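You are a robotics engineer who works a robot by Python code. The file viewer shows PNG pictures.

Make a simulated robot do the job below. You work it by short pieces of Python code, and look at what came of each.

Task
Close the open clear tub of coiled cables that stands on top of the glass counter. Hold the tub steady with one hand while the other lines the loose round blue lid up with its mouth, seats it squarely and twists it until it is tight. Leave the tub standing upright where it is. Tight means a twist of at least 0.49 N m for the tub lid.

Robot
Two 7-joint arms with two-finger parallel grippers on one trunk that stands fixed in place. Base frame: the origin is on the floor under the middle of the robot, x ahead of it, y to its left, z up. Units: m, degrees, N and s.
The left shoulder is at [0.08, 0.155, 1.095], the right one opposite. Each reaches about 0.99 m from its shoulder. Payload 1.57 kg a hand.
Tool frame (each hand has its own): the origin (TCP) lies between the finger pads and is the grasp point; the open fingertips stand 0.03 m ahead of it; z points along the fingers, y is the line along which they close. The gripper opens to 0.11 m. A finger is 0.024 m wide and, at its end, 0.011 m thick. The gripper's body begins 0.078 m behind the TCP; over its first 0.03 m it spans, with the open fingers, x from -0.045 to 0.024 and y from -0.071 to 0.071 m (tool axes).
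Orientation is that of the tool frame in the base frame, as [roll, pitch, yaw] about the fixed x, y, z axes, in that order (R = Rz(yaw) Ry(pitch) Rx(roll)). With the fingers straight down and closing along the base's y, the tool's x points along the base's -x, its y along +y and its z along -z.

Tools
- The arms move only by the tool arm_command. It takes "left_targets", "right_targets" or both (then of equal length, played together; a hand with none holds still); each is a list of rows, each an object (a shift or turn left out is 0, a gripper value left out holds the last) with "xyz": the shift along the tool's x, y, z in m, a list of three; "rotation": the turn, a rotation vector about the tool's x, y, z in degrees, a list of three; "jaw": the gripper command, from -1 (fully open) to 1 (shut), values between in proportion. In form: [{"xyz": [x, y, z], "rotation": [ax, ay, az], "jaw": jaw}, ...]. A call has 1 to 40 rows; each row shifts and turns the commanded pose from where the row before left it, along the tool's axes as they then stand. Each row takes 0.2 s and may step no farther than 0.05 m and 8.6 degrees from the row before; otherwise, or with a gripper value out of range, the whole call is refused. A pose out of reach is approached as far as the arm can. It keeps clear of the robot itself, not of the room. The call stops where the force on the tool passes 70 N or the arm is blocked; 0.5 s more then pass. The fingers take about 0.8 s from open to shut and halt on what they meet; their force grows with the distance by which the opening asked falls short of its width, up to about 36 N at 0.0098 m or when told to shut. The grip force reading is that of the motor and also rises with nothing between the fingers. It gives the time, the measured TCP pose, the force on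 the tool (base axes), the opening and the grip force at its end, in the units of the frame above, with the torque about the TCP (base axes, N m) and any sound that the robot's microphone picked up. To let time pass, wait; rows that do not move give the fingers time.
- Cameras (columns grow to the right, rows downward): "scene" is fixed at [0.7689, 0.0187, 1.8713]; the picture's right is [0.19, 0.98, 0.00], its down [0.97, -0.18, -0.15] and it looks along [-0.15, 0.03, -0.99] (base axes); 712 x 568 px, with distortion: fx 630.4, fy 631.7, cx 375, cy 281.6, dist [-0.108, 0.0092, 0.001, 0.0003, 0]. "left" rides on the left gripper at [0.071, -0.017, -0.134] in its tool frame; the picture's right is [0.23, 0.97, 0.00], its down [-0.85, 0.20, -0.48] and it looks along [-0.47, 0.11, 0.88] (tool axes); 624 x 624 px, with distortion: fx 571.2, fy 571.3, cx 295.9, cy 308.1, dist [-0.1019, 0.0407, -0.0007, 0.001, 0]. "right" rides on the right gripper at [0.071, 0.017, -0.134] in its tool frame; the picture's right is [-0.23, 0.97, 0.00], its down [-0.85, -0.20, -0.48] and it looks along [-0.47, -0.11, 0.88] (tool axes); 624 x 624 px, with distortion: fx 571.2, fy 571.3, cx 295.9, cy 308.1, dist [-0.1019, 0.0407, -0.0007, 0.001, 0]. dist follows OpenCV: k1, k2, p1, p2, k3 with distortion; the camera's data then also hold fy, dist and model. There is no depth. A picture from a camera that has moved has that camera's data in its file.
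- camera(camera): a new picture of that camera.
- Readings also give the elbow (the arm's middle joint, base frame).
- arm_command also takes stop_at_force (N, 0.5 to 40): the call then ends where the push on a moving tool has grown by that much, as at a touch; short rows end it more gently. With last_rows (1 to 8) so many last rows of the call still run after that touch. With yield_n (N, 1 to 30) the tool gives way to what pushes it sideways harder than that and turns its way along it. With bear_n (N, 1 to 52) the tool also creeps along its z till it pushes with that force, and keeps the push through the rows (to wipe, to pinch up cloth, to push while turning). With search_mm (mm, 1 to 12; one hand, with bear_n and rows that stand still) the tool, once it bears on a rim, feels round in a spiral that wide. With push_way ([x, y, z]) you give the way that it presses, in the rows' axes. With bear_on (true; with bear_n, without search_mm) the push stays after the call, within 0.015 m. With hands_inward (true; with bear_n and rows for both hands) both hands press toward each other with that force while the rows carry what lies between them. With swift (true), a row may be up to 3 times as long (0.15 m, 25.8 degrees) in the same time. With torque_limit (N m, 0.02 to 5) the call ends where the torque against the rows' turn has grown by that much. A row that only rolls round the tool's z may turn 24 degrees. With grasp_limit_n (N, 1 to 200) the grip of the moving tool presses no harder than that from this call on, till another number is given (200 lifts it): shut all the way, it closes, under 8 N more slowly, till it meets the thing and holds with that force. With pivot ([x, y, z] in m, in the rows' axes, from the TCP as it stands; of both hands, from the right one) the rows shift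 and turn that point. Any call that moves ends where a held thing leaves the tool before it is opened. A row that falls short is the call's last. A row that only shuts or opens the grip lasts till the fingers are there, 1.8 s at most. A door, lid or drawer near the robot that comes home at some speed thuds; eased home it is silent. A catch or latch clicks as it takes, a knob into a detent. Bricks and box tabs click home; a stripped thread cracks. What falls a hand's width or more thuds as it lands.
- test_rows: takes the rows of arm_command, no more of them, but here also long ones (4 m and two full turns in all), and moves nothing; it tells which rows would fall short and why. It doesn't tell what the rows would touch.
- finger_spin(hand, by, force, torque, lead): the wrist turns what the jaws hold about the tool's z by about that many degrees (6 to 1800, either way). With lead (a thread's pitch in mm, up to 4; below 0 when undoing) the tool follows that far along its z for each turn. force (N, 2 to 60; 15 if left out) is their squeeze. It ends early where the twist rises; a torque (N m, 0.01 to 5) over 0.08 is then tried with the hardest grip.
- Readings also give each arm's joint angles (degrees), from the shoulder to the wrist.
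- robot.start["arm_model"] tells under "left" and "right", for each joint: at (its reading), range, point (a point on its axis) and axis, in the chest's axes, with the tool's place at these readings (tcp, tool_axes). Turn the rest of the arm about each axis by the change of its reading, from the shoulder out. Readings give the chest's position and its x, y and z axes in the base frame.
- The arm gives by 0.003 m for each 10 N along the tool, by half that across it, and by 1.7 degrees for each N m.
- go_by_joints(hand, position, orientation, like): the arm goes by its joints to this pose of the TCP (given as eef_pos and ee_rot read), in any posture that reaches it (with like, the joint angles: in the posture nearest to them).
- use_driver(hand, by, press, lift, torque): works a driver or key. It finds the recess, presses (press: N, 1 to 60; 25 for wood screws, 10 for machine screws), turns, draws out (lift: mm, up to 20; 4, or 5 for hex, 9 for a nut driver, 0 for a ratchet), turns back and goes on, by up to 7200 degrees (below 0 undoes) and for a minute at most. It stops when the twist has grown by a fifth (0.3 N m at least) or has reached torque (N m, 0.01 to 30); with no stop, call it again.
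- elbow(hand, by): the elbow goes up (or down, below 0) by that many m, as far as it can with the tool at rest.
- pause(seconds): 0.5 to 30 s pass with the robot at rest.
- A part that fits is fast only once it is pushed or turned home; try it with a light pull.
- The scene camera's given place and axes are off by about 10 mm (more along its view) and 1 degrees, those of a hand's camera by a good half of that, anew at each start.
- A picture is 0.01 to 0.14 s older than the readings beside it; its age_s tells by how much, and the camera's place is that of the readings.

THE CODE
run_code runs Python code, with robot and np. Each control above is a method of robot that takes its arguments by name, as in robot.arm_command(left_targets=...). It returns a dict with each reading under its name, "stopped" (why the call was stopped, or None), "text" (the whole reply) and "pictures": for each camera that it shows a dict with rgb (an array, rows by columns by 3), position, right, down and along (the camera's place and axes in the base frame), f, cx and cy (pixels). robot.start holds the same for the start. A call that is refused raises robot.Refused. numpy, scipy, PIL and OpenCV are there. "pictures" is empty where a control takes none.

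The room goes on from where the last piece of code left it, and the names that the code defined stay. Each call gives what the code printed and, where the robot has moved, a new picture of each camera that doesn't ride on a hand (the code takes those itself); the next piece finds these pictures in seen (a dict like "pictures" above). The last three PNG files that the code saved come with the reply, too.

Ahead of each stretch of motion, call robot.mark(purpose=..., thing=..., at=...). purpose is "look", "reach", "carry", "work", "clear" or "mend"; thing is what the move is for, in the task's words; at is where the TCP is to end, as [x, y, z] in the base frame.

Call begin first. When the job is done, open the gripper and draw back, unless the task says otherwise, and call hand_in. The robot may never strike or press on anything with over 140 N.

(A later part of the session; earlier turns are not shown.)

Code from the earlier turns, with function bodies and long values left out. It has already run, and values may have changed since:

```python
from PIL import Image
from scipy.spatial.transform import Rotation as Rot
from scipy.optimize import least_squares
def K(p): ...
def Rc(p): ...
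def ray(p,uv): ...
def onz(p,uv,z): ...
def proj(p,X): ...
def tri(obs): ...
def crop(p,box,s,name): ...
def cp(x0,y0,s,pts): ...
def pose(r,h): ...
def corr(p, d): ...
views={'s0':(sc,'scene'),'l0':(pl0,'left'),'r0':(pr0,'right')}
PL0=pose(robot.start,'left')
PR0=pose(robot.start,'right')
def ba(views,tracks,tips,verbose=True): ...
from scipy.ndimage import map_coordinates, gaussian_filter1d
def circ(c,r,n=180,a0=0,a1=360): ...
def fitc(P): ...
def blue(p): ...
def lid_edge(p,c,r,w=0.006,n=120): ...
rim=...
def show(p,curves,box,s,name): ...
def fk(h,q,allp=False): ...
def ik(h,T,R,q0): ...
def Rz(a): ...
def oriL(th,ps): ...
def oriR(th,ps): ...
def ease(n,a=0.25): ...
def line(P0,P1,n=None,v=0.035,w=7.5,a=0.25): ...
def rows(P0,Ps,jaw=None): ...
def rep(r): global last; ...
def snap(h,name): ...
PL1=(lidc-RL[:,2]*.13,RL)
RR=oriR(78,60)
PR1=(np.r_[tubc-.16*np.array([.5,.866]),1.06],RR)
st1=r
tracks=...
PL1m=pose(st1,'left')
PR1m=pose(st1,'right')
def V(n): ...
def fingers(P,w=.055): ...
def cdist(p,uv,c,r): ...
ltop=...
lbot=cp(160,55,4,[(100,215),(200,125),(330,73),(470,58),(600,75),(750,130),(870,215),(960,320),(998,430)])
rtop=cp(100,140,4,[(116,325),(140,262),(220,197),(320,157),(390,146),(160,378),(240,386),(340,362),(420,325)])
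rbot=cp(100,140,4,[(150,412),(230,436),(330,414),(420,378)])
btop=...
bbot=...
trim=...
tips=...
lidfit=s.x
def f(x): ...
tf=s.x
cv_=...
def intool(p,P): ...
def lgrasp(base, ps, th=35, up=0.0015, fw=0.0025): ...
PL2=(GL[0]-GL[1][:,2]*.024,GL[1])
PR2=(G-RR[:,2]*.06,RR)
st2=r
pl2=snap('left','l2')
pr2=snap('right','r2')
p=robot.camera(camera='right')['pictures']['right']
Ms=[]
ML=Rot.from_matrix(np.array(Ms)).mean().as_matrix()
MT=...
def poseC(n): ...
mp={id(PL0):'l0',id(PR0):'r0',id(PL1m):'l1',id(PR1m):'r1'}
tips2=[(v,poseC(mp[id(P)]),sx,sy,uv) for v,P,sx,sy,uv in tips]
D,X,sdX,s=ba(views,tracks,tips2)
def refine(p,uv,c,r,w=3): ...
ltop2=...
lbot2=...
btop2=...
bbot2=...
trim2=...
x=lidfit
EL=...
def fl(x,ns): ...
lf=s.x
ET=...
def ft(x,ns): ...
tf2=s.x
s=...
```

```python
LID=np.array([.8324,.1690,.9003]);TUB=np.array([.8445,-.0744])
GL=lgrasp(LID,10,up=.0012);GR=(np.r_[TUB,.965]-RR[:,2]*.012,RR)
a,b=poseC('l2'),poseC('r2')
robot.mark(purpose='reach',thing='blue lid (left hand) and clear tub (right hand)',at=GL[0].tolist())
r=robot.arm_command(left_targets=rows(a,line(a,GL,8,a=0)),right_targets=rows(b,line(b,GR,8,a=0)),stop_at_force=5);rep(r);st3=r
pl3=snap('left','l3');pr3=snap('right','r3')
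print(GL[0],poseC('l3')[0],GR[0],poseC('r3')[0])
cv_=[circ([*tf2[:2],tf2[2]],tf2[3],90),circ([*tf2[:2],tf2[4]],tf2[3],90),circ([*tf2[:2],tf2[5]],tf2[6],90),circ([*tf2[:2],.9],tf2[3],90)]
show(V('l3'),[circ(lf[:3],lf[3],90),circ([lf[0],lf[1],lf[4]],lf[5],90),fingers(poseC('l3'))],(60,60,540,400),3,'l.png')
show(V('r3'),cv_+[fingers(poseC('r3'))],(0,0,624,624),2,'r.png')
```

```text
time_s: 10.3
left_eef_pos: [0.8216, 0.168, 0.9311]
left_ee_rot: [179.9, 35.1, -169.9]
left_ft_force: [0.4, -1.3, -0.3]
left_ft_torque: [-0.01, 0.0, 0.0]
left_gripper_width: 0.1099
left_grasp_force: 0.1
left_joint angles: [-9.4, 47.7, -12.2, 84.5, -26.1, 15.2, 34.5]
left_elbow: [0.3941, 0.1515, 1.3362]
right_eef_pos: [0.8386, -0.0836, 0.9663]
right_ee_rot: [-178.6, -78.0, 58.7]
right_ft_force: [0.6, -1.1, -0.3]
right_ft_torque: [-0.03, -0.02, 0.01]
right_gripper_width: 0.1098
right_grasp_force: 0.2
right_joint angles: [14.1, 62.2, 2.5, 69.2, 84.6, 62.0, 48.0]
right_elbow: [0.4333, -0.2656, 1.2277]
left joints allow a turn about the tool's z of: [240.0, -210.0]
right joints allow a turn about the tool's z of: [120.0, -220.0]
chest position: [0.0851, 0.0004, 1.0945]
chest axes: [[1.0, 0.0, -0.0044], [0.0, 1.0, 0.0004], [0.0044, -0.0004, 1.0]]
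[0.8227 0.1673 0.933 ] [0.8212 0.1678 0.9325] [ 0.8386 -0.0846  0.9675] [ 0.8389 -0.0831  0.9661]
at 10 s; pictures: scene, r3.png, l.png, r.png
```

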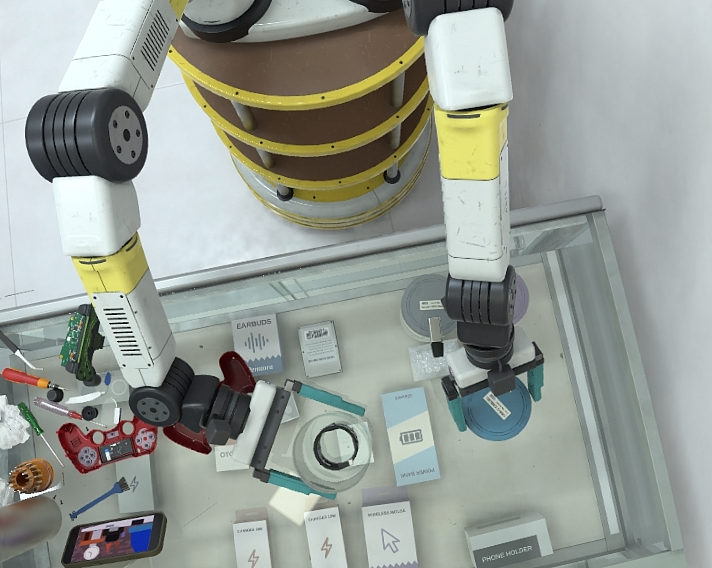

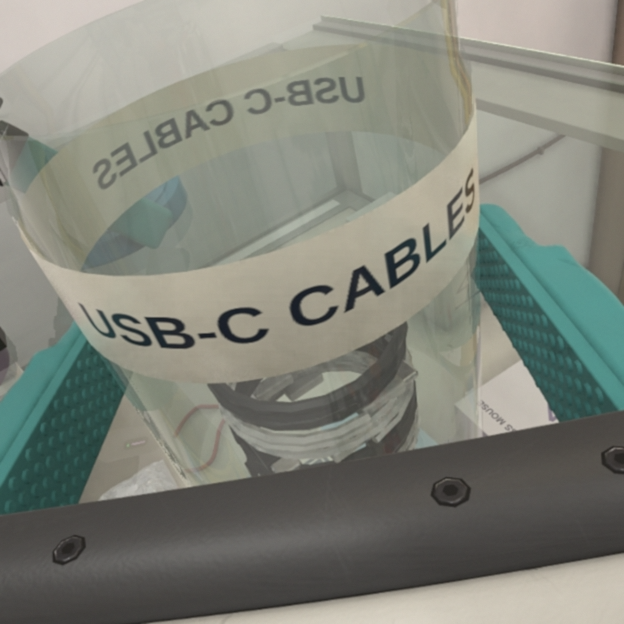

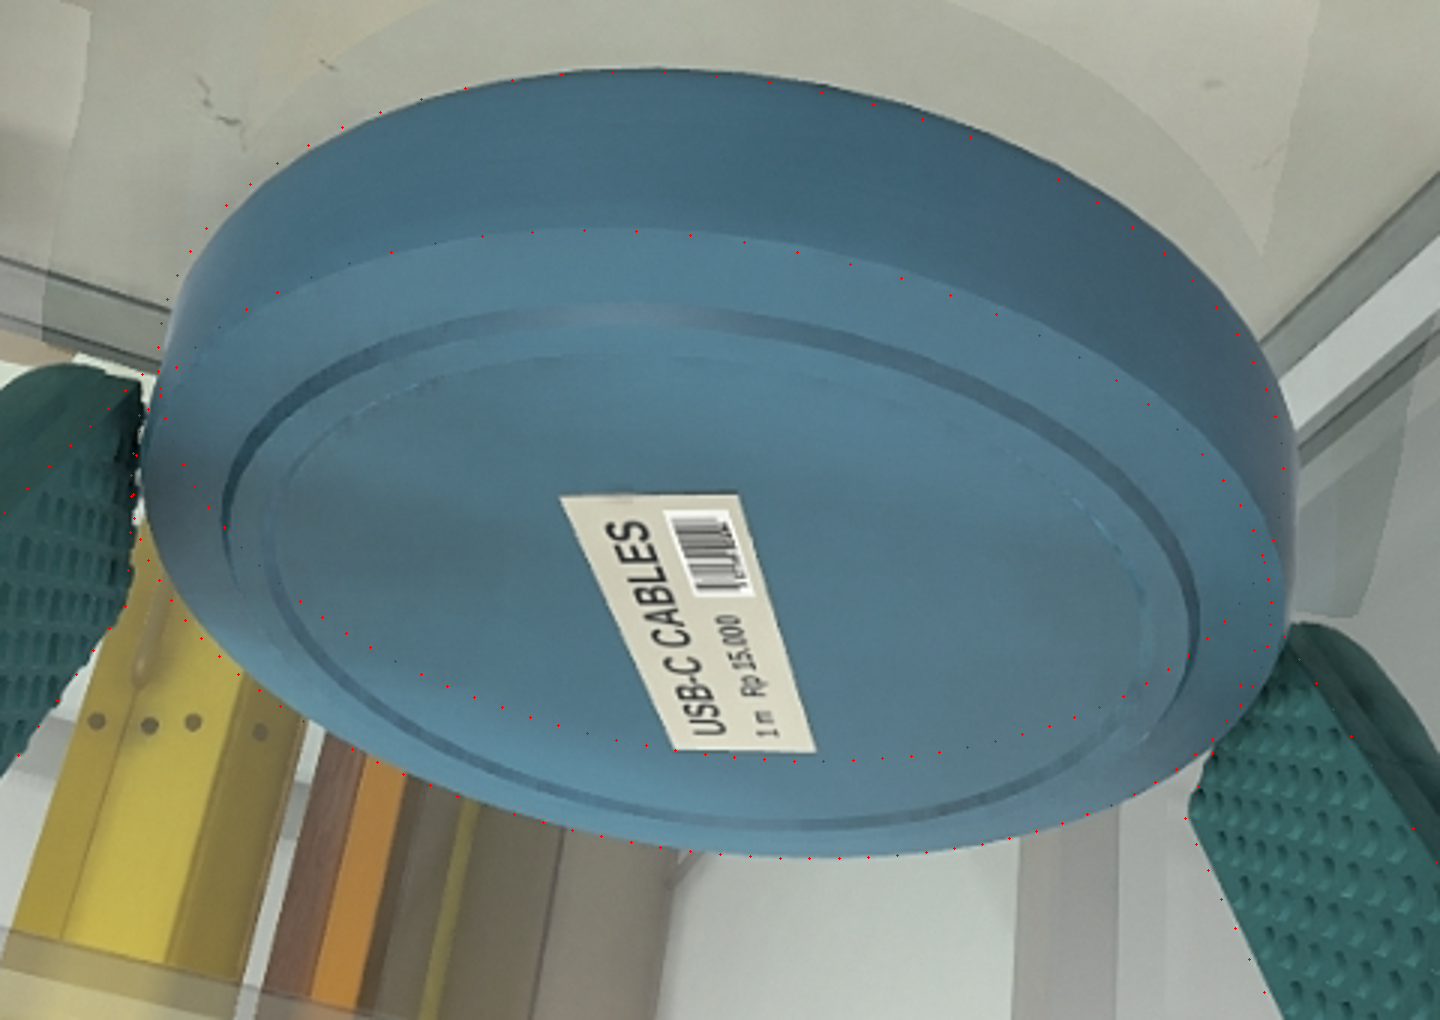

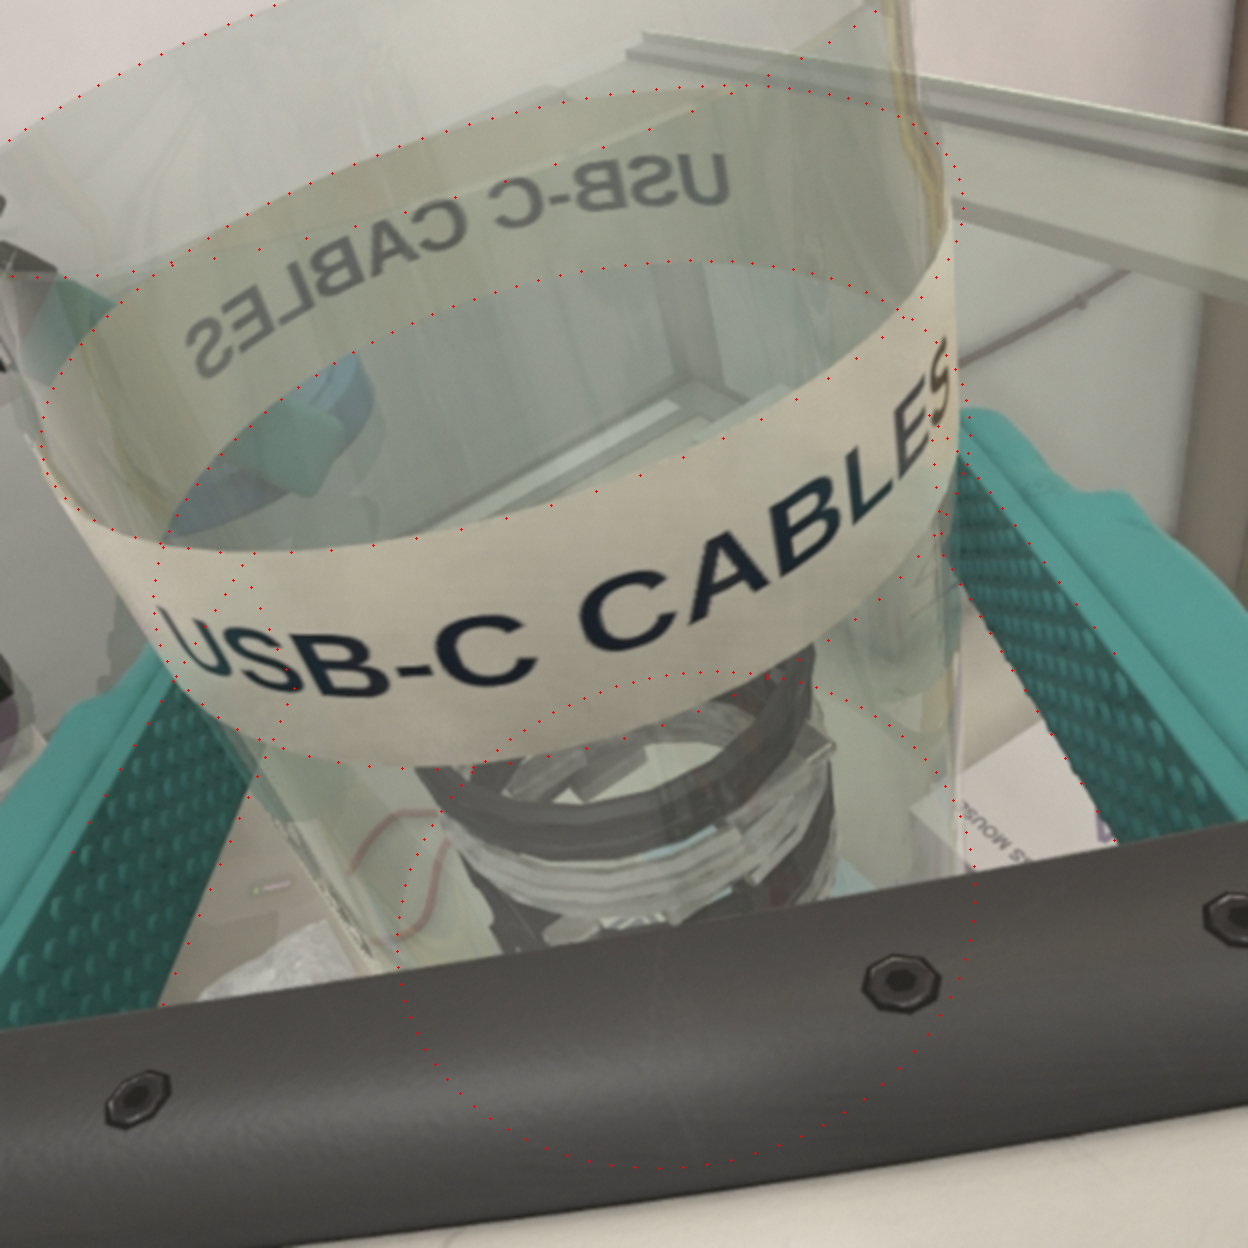

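```python
robot.mark(purpose='reach',thing='blue lid (left hand) and clear tub (right hand)',at=GL[0].tolist())
r=robot.arm_command(left_targets=[{'jaw':1}],right_targets=[{'jaw':1}],grasp_limit_n=30);rep(r);st4=r
pl4=snap('left','l4');pr4=snap('right','r4')
print(poseC('l4')[0],poseC('r4')[0])
show(V('l4'),[circ(lf[:3],lf[3],90),circ([lf[0],lf[1],lf[4]],lf[5],90)],(60,60,540,400),3,'l.png')
show(V('r4'),cv_,(0,0,624,624),2,'r.png')
```

```text
time_s: 11.0
left_eef_pos: [0.822, 0.1679, 0.9313]
left_ee_rot: [179.8, 34.9, -169.9]
left_ft_force: [-0.3, 0.0, -0.4]
left_mean force: [-0.16, -0.3, -0.25]
left_ft_torque: [-0.01, 0.0, 0.0]
left_gripper_width: 0.1045
left_grasp_force: 27.6
left_joint angles: [-9.3, 47.8, -12.1, 84.3, -26.1, 15.6, 34.4]
left_elbow: [0.3924, 0.1504, 1.3348]
right_eef_pos: [0.8381, -0.0837, 0.9664]
right_ee_rot: [-178.3, -78.0, 58.4]
right_ft_force: [-0.3, 0.3, 0.0]
right_mean force: [-0.17, -0.23, 0.18]
right_ft_torque: [-0.03, -0.04, -0.04]
right_gripper_width: 0.1006
right_grasp_force: 24.4
right_joint angles: [14.1, 62.2, 2.5, 69.2, 84.5, 62.1, 48.1]
right_elbow: [0.4333, -0.2656, 1.2277]
left joints allow a turn about the tool's z of: [240.0, -210.0]
right joints allow a turn about the tool's z of: [120.0, -220.0]
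chest position: [0.0851, 0.0004, 1.0945]
chest axes: [[1.0, 0.0, -0.0043], [0.0, 1.0, 0.0004], [0.0043, -0.0004, 1.0]]
[0.8208 0.1674 0.9318] [ 0.8385 -0.0832  0.9661]
at 11 s; pictures: scene, r4.png, l.png, r.png
```

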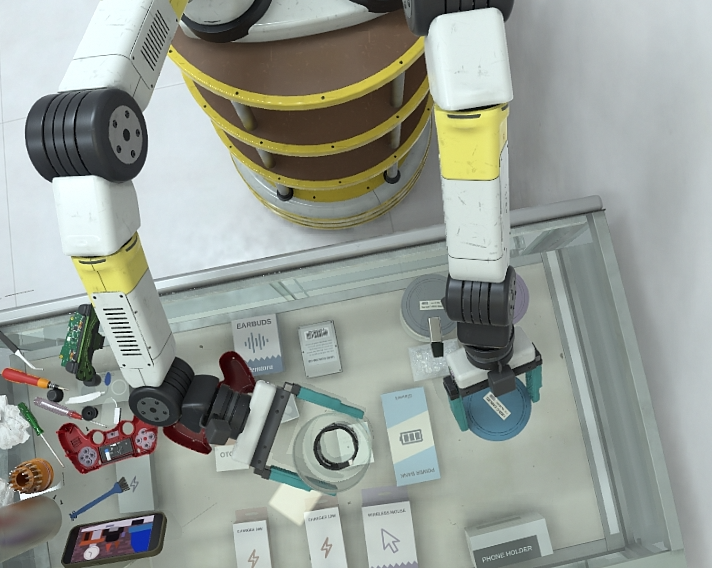

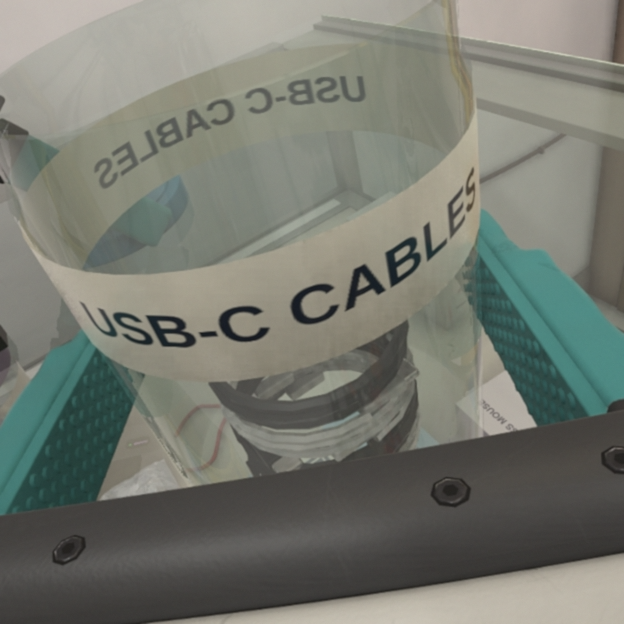

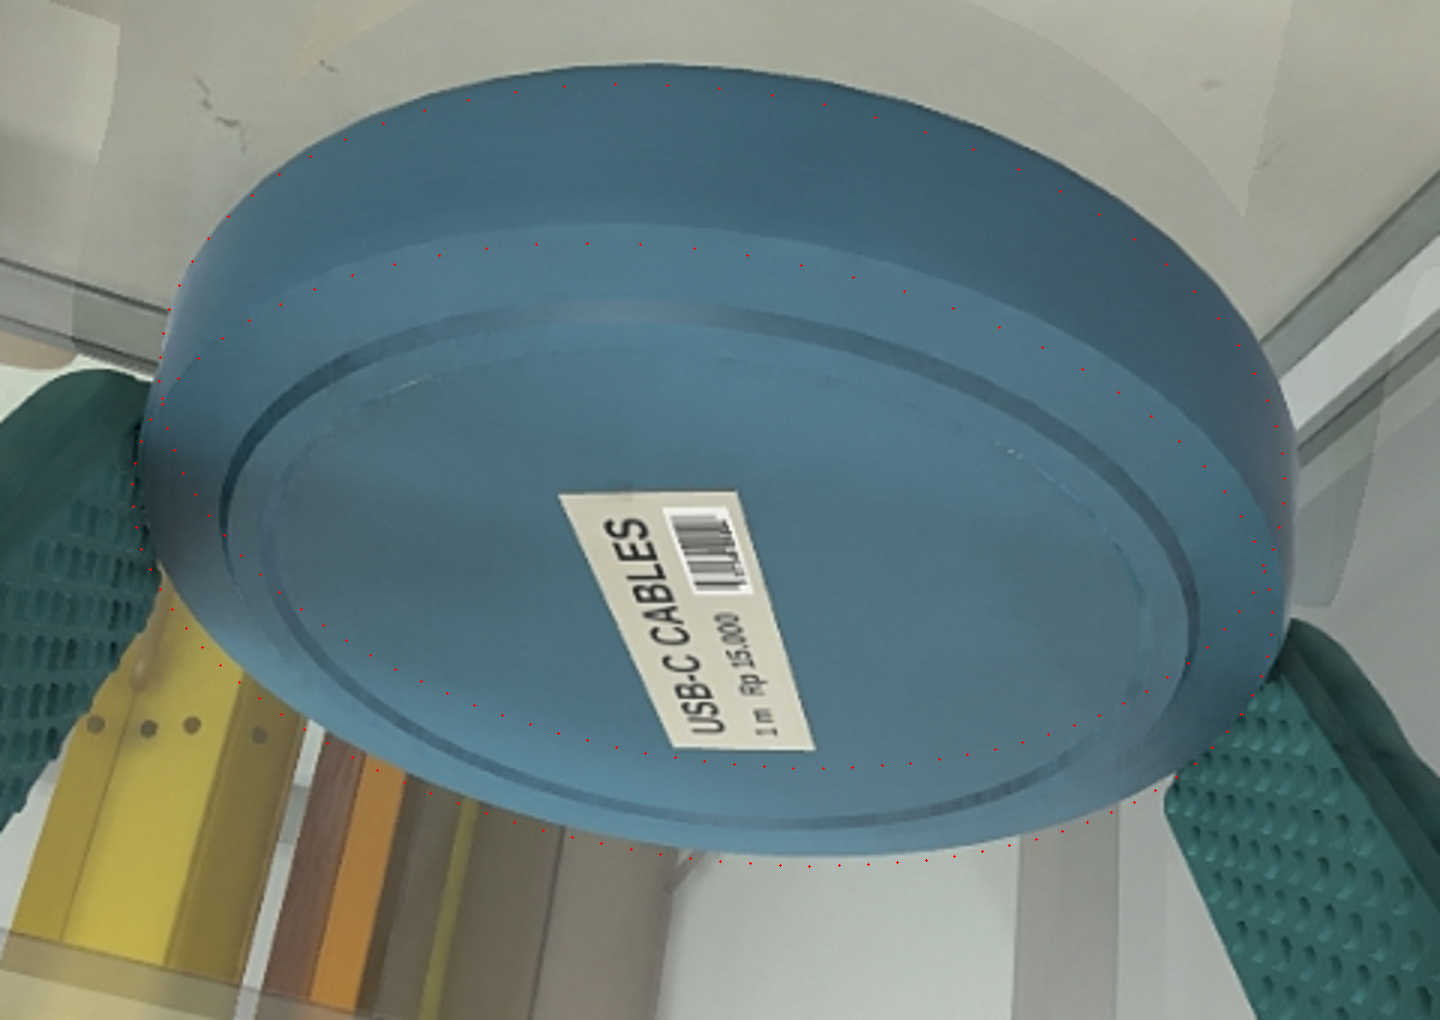

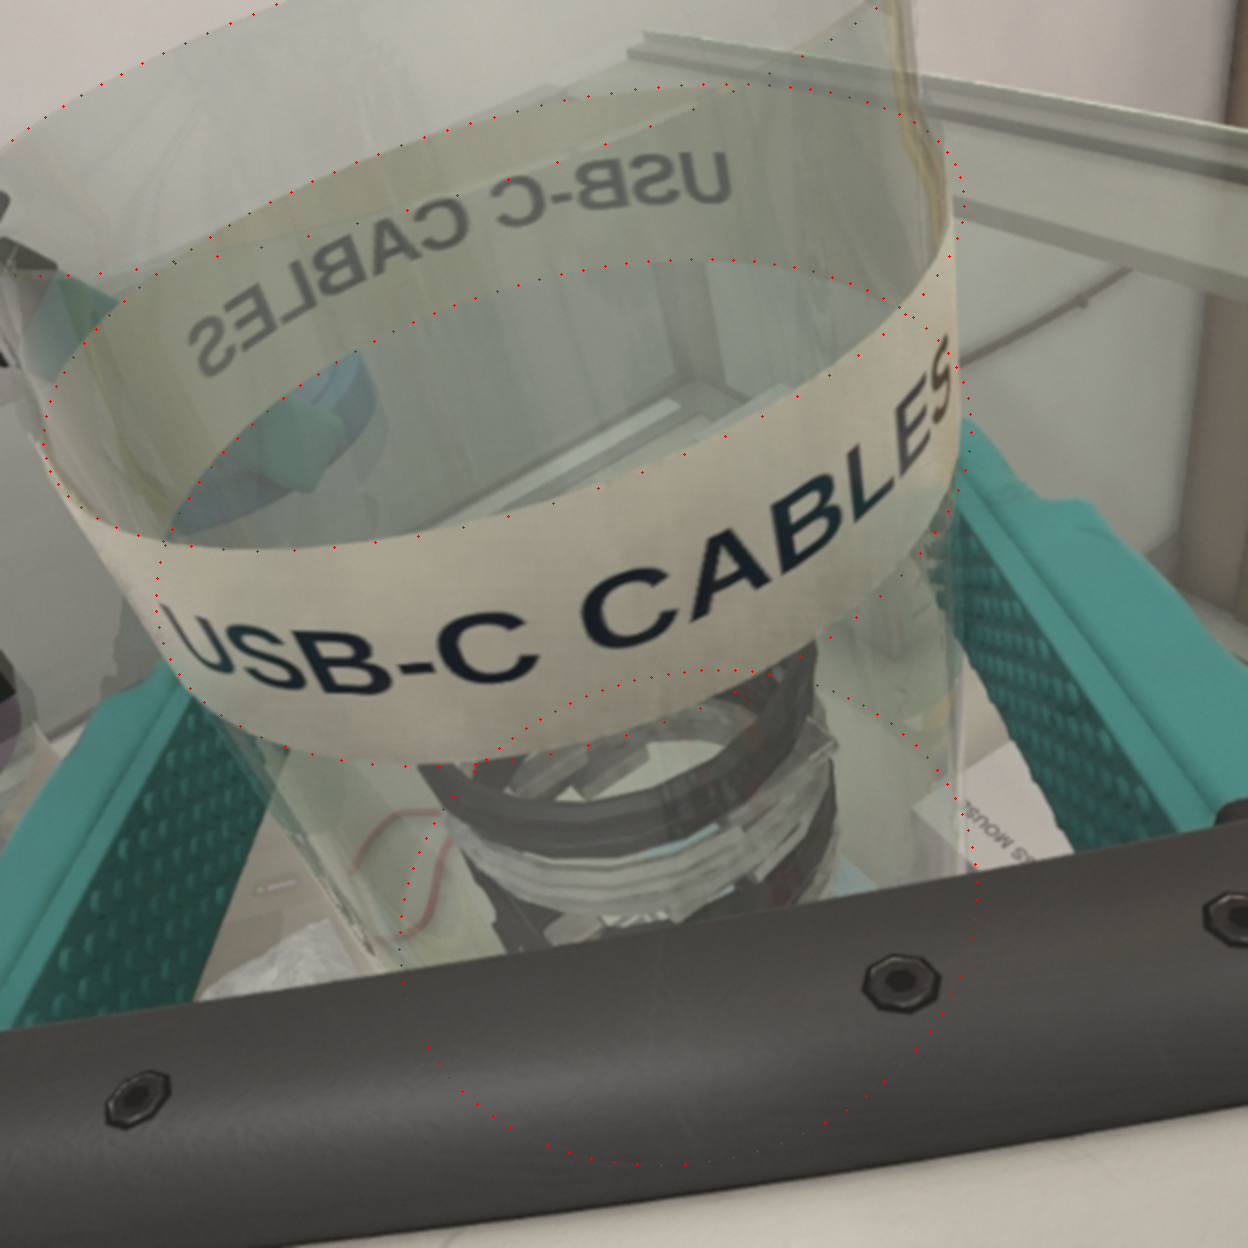

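```python
t,R=poseC('l3');cT=R.T@(LID-t);print(cT);cT[1]=0
def lpose(c,ps,th=35):
    R=oriL(th,ps);return (np.array(c)-R@cT,R)
def bez(Ps,n,a=.25):
    Ps=np.array(Ps);from math import comb
    u=np.linspace(0,1,400);k=len(Ps)-1;C=sum(comb(k,i)*(u**i*(1-u)**(k-i))[:,None]*Ps[i] for i in range(k+1))
    sl=np.r_[0,np.cumsum(np.linalg.norm(np.diff(C,axis=0),axis=1))];e=ease(n,a)
    return np.array([np.interp(e*sl[-1],sl,C[:,j]) for j in range(3)]).T,e
def avg(st,n):
    a=pose(st,views[n][1]);b=poseC(n);return ((a[0]+b[0])/2,Rot.from_matrix([a[1],b[1]]).mean().as_matrix())
TUB=np.array([.8442,-.0740]);PS0=25
C,e=bez([LID,LID+[0,0,.17],[.838,.09,1.10],[*TUB,1.056]],15)
print(np.c_[C,np.hypot(*(C[:,:2]-TUB).T)])
cur=avg(st4,'l4')
path=[lpose(c,10+(PS0-10)*s) for c,s in zip(C,e)]
ext=[lpose([*TUB,1.033],ps) for ps in np.arange(PS0,-76,-5)]
print(robot.test_rows(left_targets=rows(cur,path+ext))['text'])
```

```text
[ 0.0093 -0.0009  0.0328]
[[ 0.8324  0.169   0.9046  0.2433]
 [ 0.8324  0.1687  0.9176  0.243 ]
 [ 0.8325  0.1674  0.9391  0.2417]
 [ 0.8328  0.1634  0.969   0.2376]
 [ 0.8333  0.1549  1.0002  0.2292]
 [ 0.8342  0.1404  1.0291  0.2147]
 [ 0.8355  0.1182  1.0524  0.1924]
 [ 0.837   0.0895  1.067   0.1637]
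 [ 0.8386  0.0579  1.0734  0.132 ]
 [ 0.8401  0.0256  1.0738  0.0997]
 [ 0.8415 -0.0066  1.0705  0.0675]
 [ 0.8427 -0.0363  1.0651  0.0378]
 [ 0.8436 -0.0573  1.0603  0.0167]
 [ 0.844  -0.0698  1.0571  0.0042]
 [ 0.8442 -0.074   1.056   0.    ]]
every row is in reach
at 11 s; pictures: scene
```

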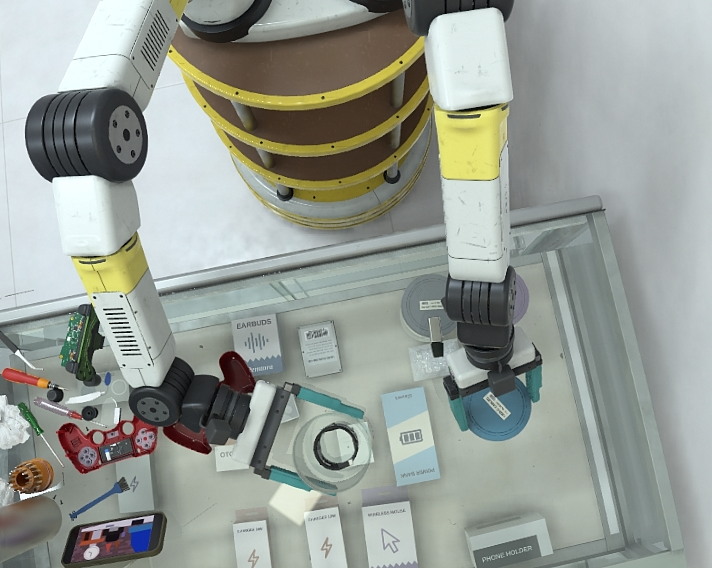

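```python
robot.mark(purpose='carry',thing='blue lid',at=path[-1][0].tolist())
r=robot.arm_command(left_targets=rows(cur,path));rep(r);st5=r
pl5=snap('left','l5');pr5=snap('right','r5')
print(path[-1][0],poseC('l5')[0])
t,R=avg(st5,'l5');c=t+R@cT;print('lid base',c)
lc=[circ(c,lf[5],90),circ(c+[0,0,.0137],lf[3],90)]
show(V('l5'),cv_+lc,(0,0,624,420),2,'l.png')
show(V('r5'),cv_+lc,(0,0,624,420),2,'r.png')
```

```text
time_s: 14.7
left_eef_pos: [0.832, -0.0776, 1.0894]
left_ee_rot: [-179.9, 35.0, -155.3]
left_ft_force: [-0.8, 0.7, 0.1]
left_ft_torque: [-0.02, 0.01, 0.01]
left_gripper_width: 0.1045
left_grasp_force: 27.1
left_joint angles: [-33.4, 57.4, -17.3, 45.6, -22.8, 59.6, 56.9]
left_elbow: [0.3801, 0.0014, 1.3015]
right_eef_pos: [0.8379, -0.0842, 0.967]
right_ee_rot: [-178.3, -78.0, 58.4]
right_ft_force: [-0.6, 0.5, 0.8]
right_ft_torque: [-0.04, -0.03, 0.0]
right_gripper_width: 0.1003
right_grasp_force: 28.5
right_joint angles: [14.1, 62.2, 2.5, 69.1, 84.4, 62.1, 48.2]
right_elbow: [0.4333, -0.2656, 1.2277]
left joints allow a turn about the tool's z of: [240.0, -130.0]
chest position: [0.0848, -0.0014, 1.0941]
chest axes: [[1.0, -0.0001, -0.0043], [0.0001, 1.0, 0.001], [0.0043, -0.001, 1.0]]
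[ 0.834  -0.0787  1.0882] [ 0.834  -0.0787  1.0898]
lid base [ 0.8432 -0.0735  1.0574]
at 15 s; pictures: scene, r5.png, l.png, r.png
```

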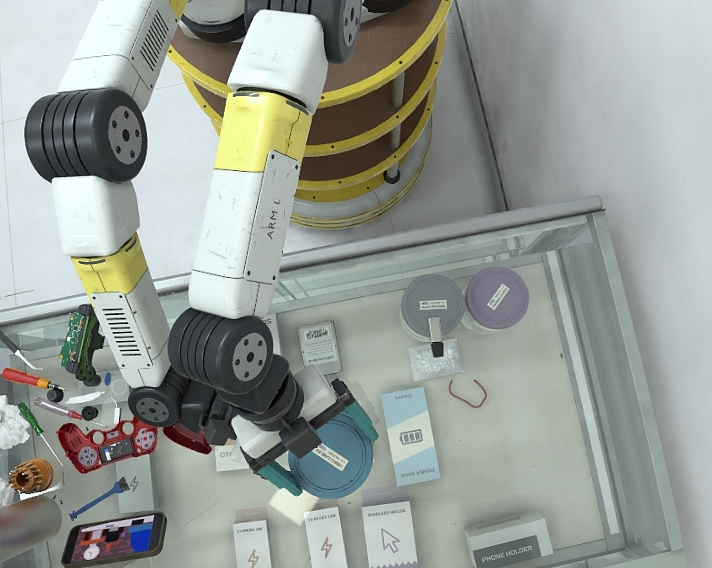

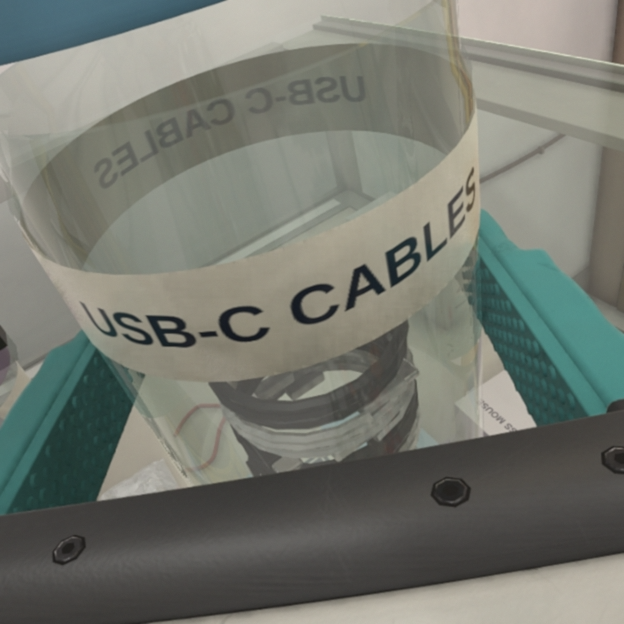

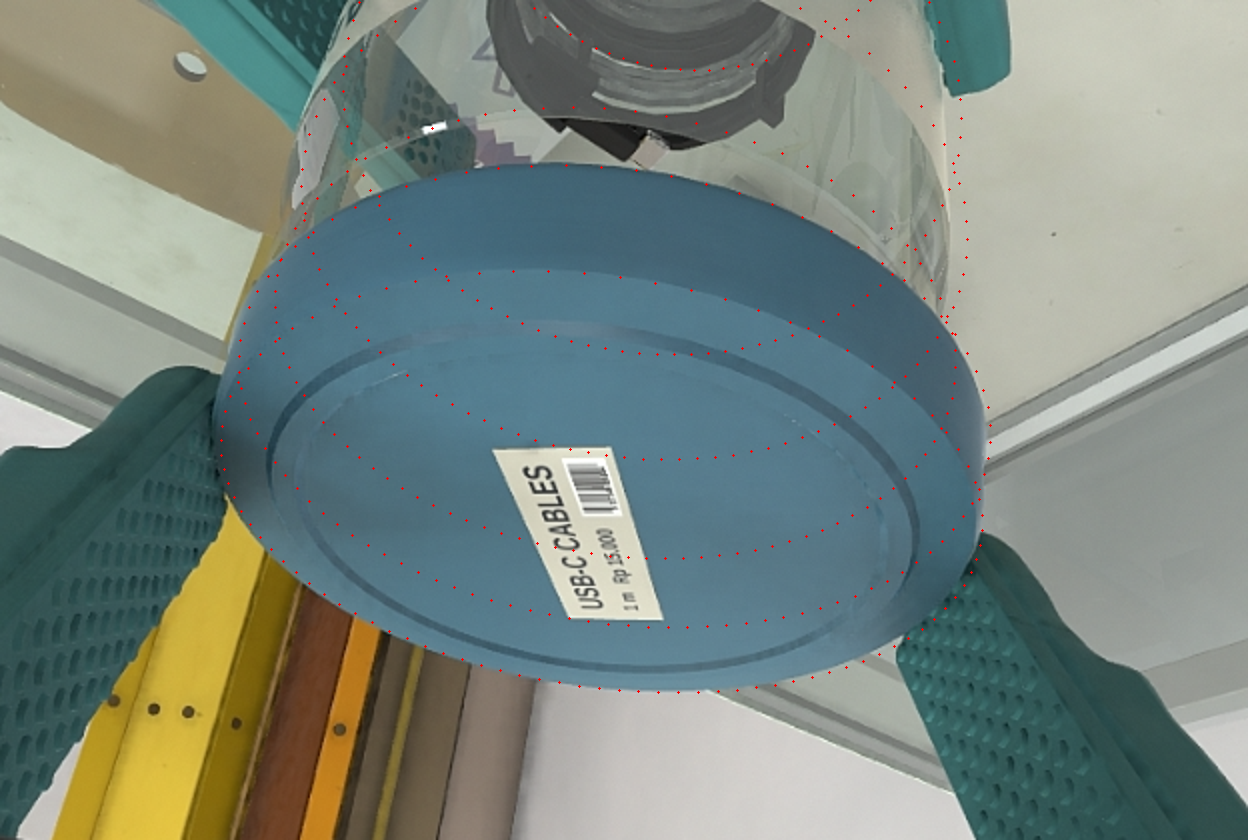

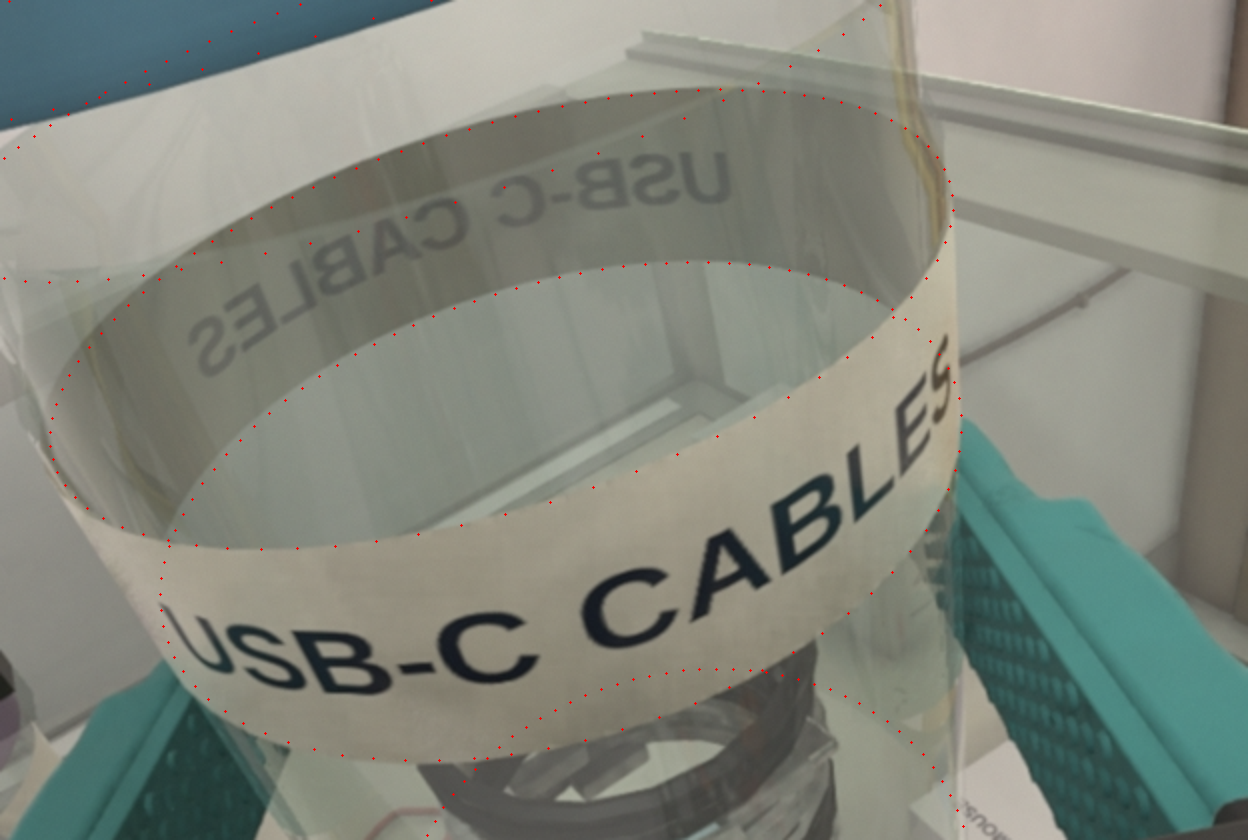

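```python
views['s5']=(seen['scene'],'scene')
im=pl5['rgb'][0:200,110:500].astype(float);im=np.clip((im-125)*1.8+128,0,255).astype(np.uint8)
Image.fromarray(im).resize((1560,800),Image.BICUBIC).save('l.png')
show(V('s5'),lc,(275,400,390,510),9,'a.png')
```

```text
at 15 s; pictures: l.png, a.png
```

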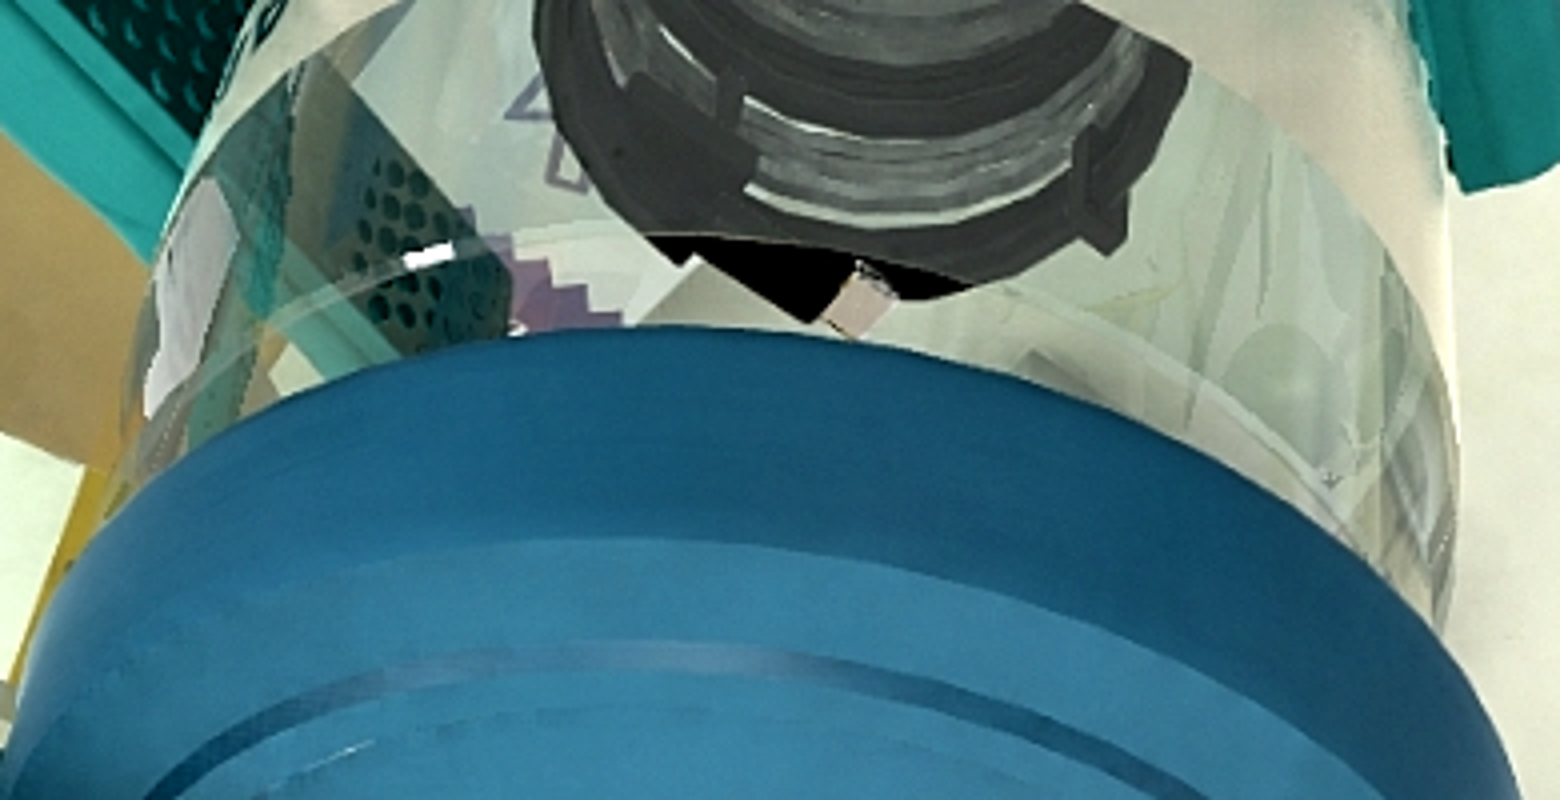

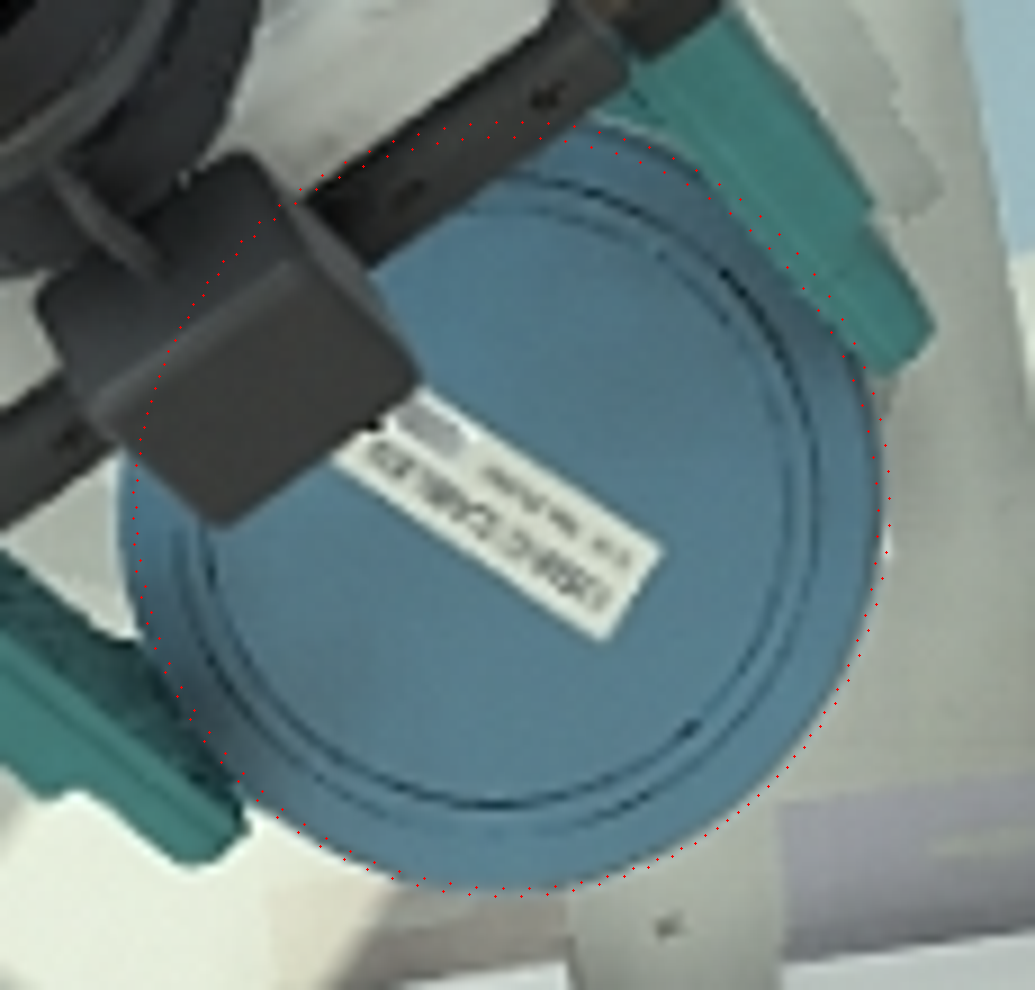

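```python
p=V('l5')
b5=refine(p,cp(110,0,4,[(222,135),(290,70),(360,22),(1120,15),(1200,65),(1280,130),(1350,210),(1410,300),(1445,385)]),[*tf2[:2],tf2[2]],tf2[3],2)
r5=cp(110,0,4,[(428,256),(300,312),(660,228),(800,237),(960,277),(1150,357),(1250,425),(1330,500)])
lt=refine(p,cp(60,60,3,[(350,262),(450,235),(550,223),(650,224),(750,235),(850,257),(950,290),(1050,335),(1150,400),(1230,480),(1275,570),(1140,785),(1050,825),(950,847),(800,856),(650,842),(500,808),(400,767),(300,710),(220,642)]),c+[0,0,.0137],lf[3])
lb=refine(p,cp(60,60,3,[(200,245),(280,170),(380,115),(500,78),(650,63),(800,77),(950,115),(1080,178),(1180,250),(1260,345),(1295,440)]),c,lf[5])
sL=least_squares(lambda x:np.r_[cdist(p,lt,x+[0,0,.0137],lf[3]),cdist(p,lb,x,lf[5])],c,x_scale=.01,diff_step=1e-5,loss='soft_l1');print('lid l5',sL.x,np.std(sL.fun))
for rb in (.0510,.0515,.052,.0524):
    s=least_squares(lambda x:np.r_[cdist(p,b5,x[:3],rb),.5*cdist(p,r5,x[:3]+[0,0,.0243],x[3])],[*TUB,1.02,.049],x_scale=.01,diff_step=1e-5,loss='soft_l1');print(rb,'tub l5',s.x,np.std(s.fun),'offset fw/left',Rz(25).T@(s.x[:3]-sL.x))
p=V('s5')
ls=refine(p,cp(275,400,9,[(118,500),(128,590),(270,815),(380,868),(500,890),(620,872),(720,825),(800,745),(860,640),(882,520),(875,430)]),c,lf[5],2)
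s=least_squares(lambda x:cdist(p,ls,[*x[:2],c[2]+.007],x[2]),[*TUB,.053],x_scale=.01,diff_step=1e-5);print('lid scene',s.x,np.std(s.fun))
gr=cp(275,400,9,[(550,182),(650,218),(730,278),(790,365),(816,480),(795,620),(720,745),(620,812),(180,550),(215,665),(300,770)])
s=least_squares(lambda x:cdist(p,gr,[*x[:2],c[2]+.0137],x[2]),[*TUB,.044],x_scale=.01,diff_step=1e-5);print('lid groove scene',s.x,np.std(s.fun))
p=V('s0');rr_=refine(p,rim[[0,1,2,3,7,8,9,10,11,12,13,14]],[*TUB,1.02],.052,1.5)
s=least_squares(lambda x:cdist(p,rr_,[*x[:2],1.02],x[2]),[*TUB,.053],x_scale=.01,diff_step=1e-5,loss='soft_l1');print('tub scene',s.x,np.round(s.fun,1))
```

```text
lid l5 [ 0.8435 -0.0743  1.0574] 0.5963607706314271
0.051 tub l5 [ 0.843  -0.0778  1.0235  0.0487] 0.24787614010027492 offset fw/left [-0.0019 -0.003  -0.0339]
0.0515 tub l5 [ 0.8441 -0.0772  1.0223  0.0491] 0.2349285809811845 offset fw/left [-0.0006 -0.0029 -0.0351]
0.052 tub l5 [ 0.8452 -0.0766  1.0211  0.0494] 0.22593144840378554 offset fw/left [ 0.0006 -0.0028 -0.0363]
0.0524 tub l5 [ 0.8461 -0.0761  1.0201  0.0496] 0.22209469158960568 offset fw/left [ 0.0017 -0.0027 -0.0372]
lid scene [ 0.8415 -0.0745  0.0534] 0.10313012427730923
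lid groove scene [ 0.8417 -0.0745  0.0445] 0.21829327087312356
tub scene [ 0.8429 -0.0768  0.0521] [-0.  -0.   0.1  0.1  0.1 -0.4  0.1  0.1 -0.2  0.3  0.  -0.3]
at 15 s; pictures: none, as the robot has not moved
```

```python
cur=avg(st5,'l5');c0=cur[0]+cur[1]@cT
AX=c0[:2]+[.0014,-.0023];print(AX)
zs=c0[2]-np.array([.004,.008,.011,.0135,.0155,.0175,.0195,.021,.0225,.024,.0255,.027])
path=[lpose([*(c0[:2]+(AX-c0[:2])*min(1,(i+1)/2)),z],PS0) for i,z in enumerate(zs)]
robot.mark(purpose='carry',thing='blue lid',at=path[-3][0].tolist())
r=robot.arm_command(left_targets=rows(cur,path),stop_at_force=4);rep(r);st6=r
pl6=snap('left','l6');pr6=snap('right','r6')
t,R=avg(st6,'l6');c=t+R@cT;print('lid base',c)
```

```text
[ 0.8446 -0.0758]
time_s: 17.3
left_eef_pos: [0.8344, -0.0803, 1.0706]
left_ee_rot: [180.0, 35.3, -154.9]
left_ft_force: [1.3, -1.3, 0.4]
left_ft_torque: [0.09, 0.05, 0.07]
left_gripper_width: 0.1045
left_grasp_force: 27.3
left_joint angles: [-33.9, 58.4, -18.0, 47.2, -23.2, 57.5, 58.8]
left_elbow: [0.3805, -0.0016, 1.2959]
right_eef_pos: [0.8379, -0.084, 0.9669]
right_ee_rot: [-179.7, -78.3, 59.8]
right_ft_force: [-2.1, 0.2, 0.8]
right_ft_torque: [-0.06, -0.04, -0.03]
right_gripper_width: 0.1003
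right_grasp_force: 28.4
right_joint angles: [14.3, 62.4, 2.7, 69.1, 84.7, 62.2, 47.6]
right_elbow: [0.4353, -0.2666, 1.2273]
left joints allow a turn about the tool's z of: [240.0, -130.0]
chest position: [0.0848, -0.0014, 1.0941]
chest axes: [[1.0, 0.0, -0.0043], [0.0, 1.0, 0.0011], [0.0043, -0.0011, 1.0]]
stopped in row 10 (left hand): the force on the tool changed by as much as was asked; the commanded pose now lies on the row's line, as far along as the tool got
lid base [ 0.8444 -0.0754  1.0378]
at 17 s; pictures: scene, l6.png, r6.png
```

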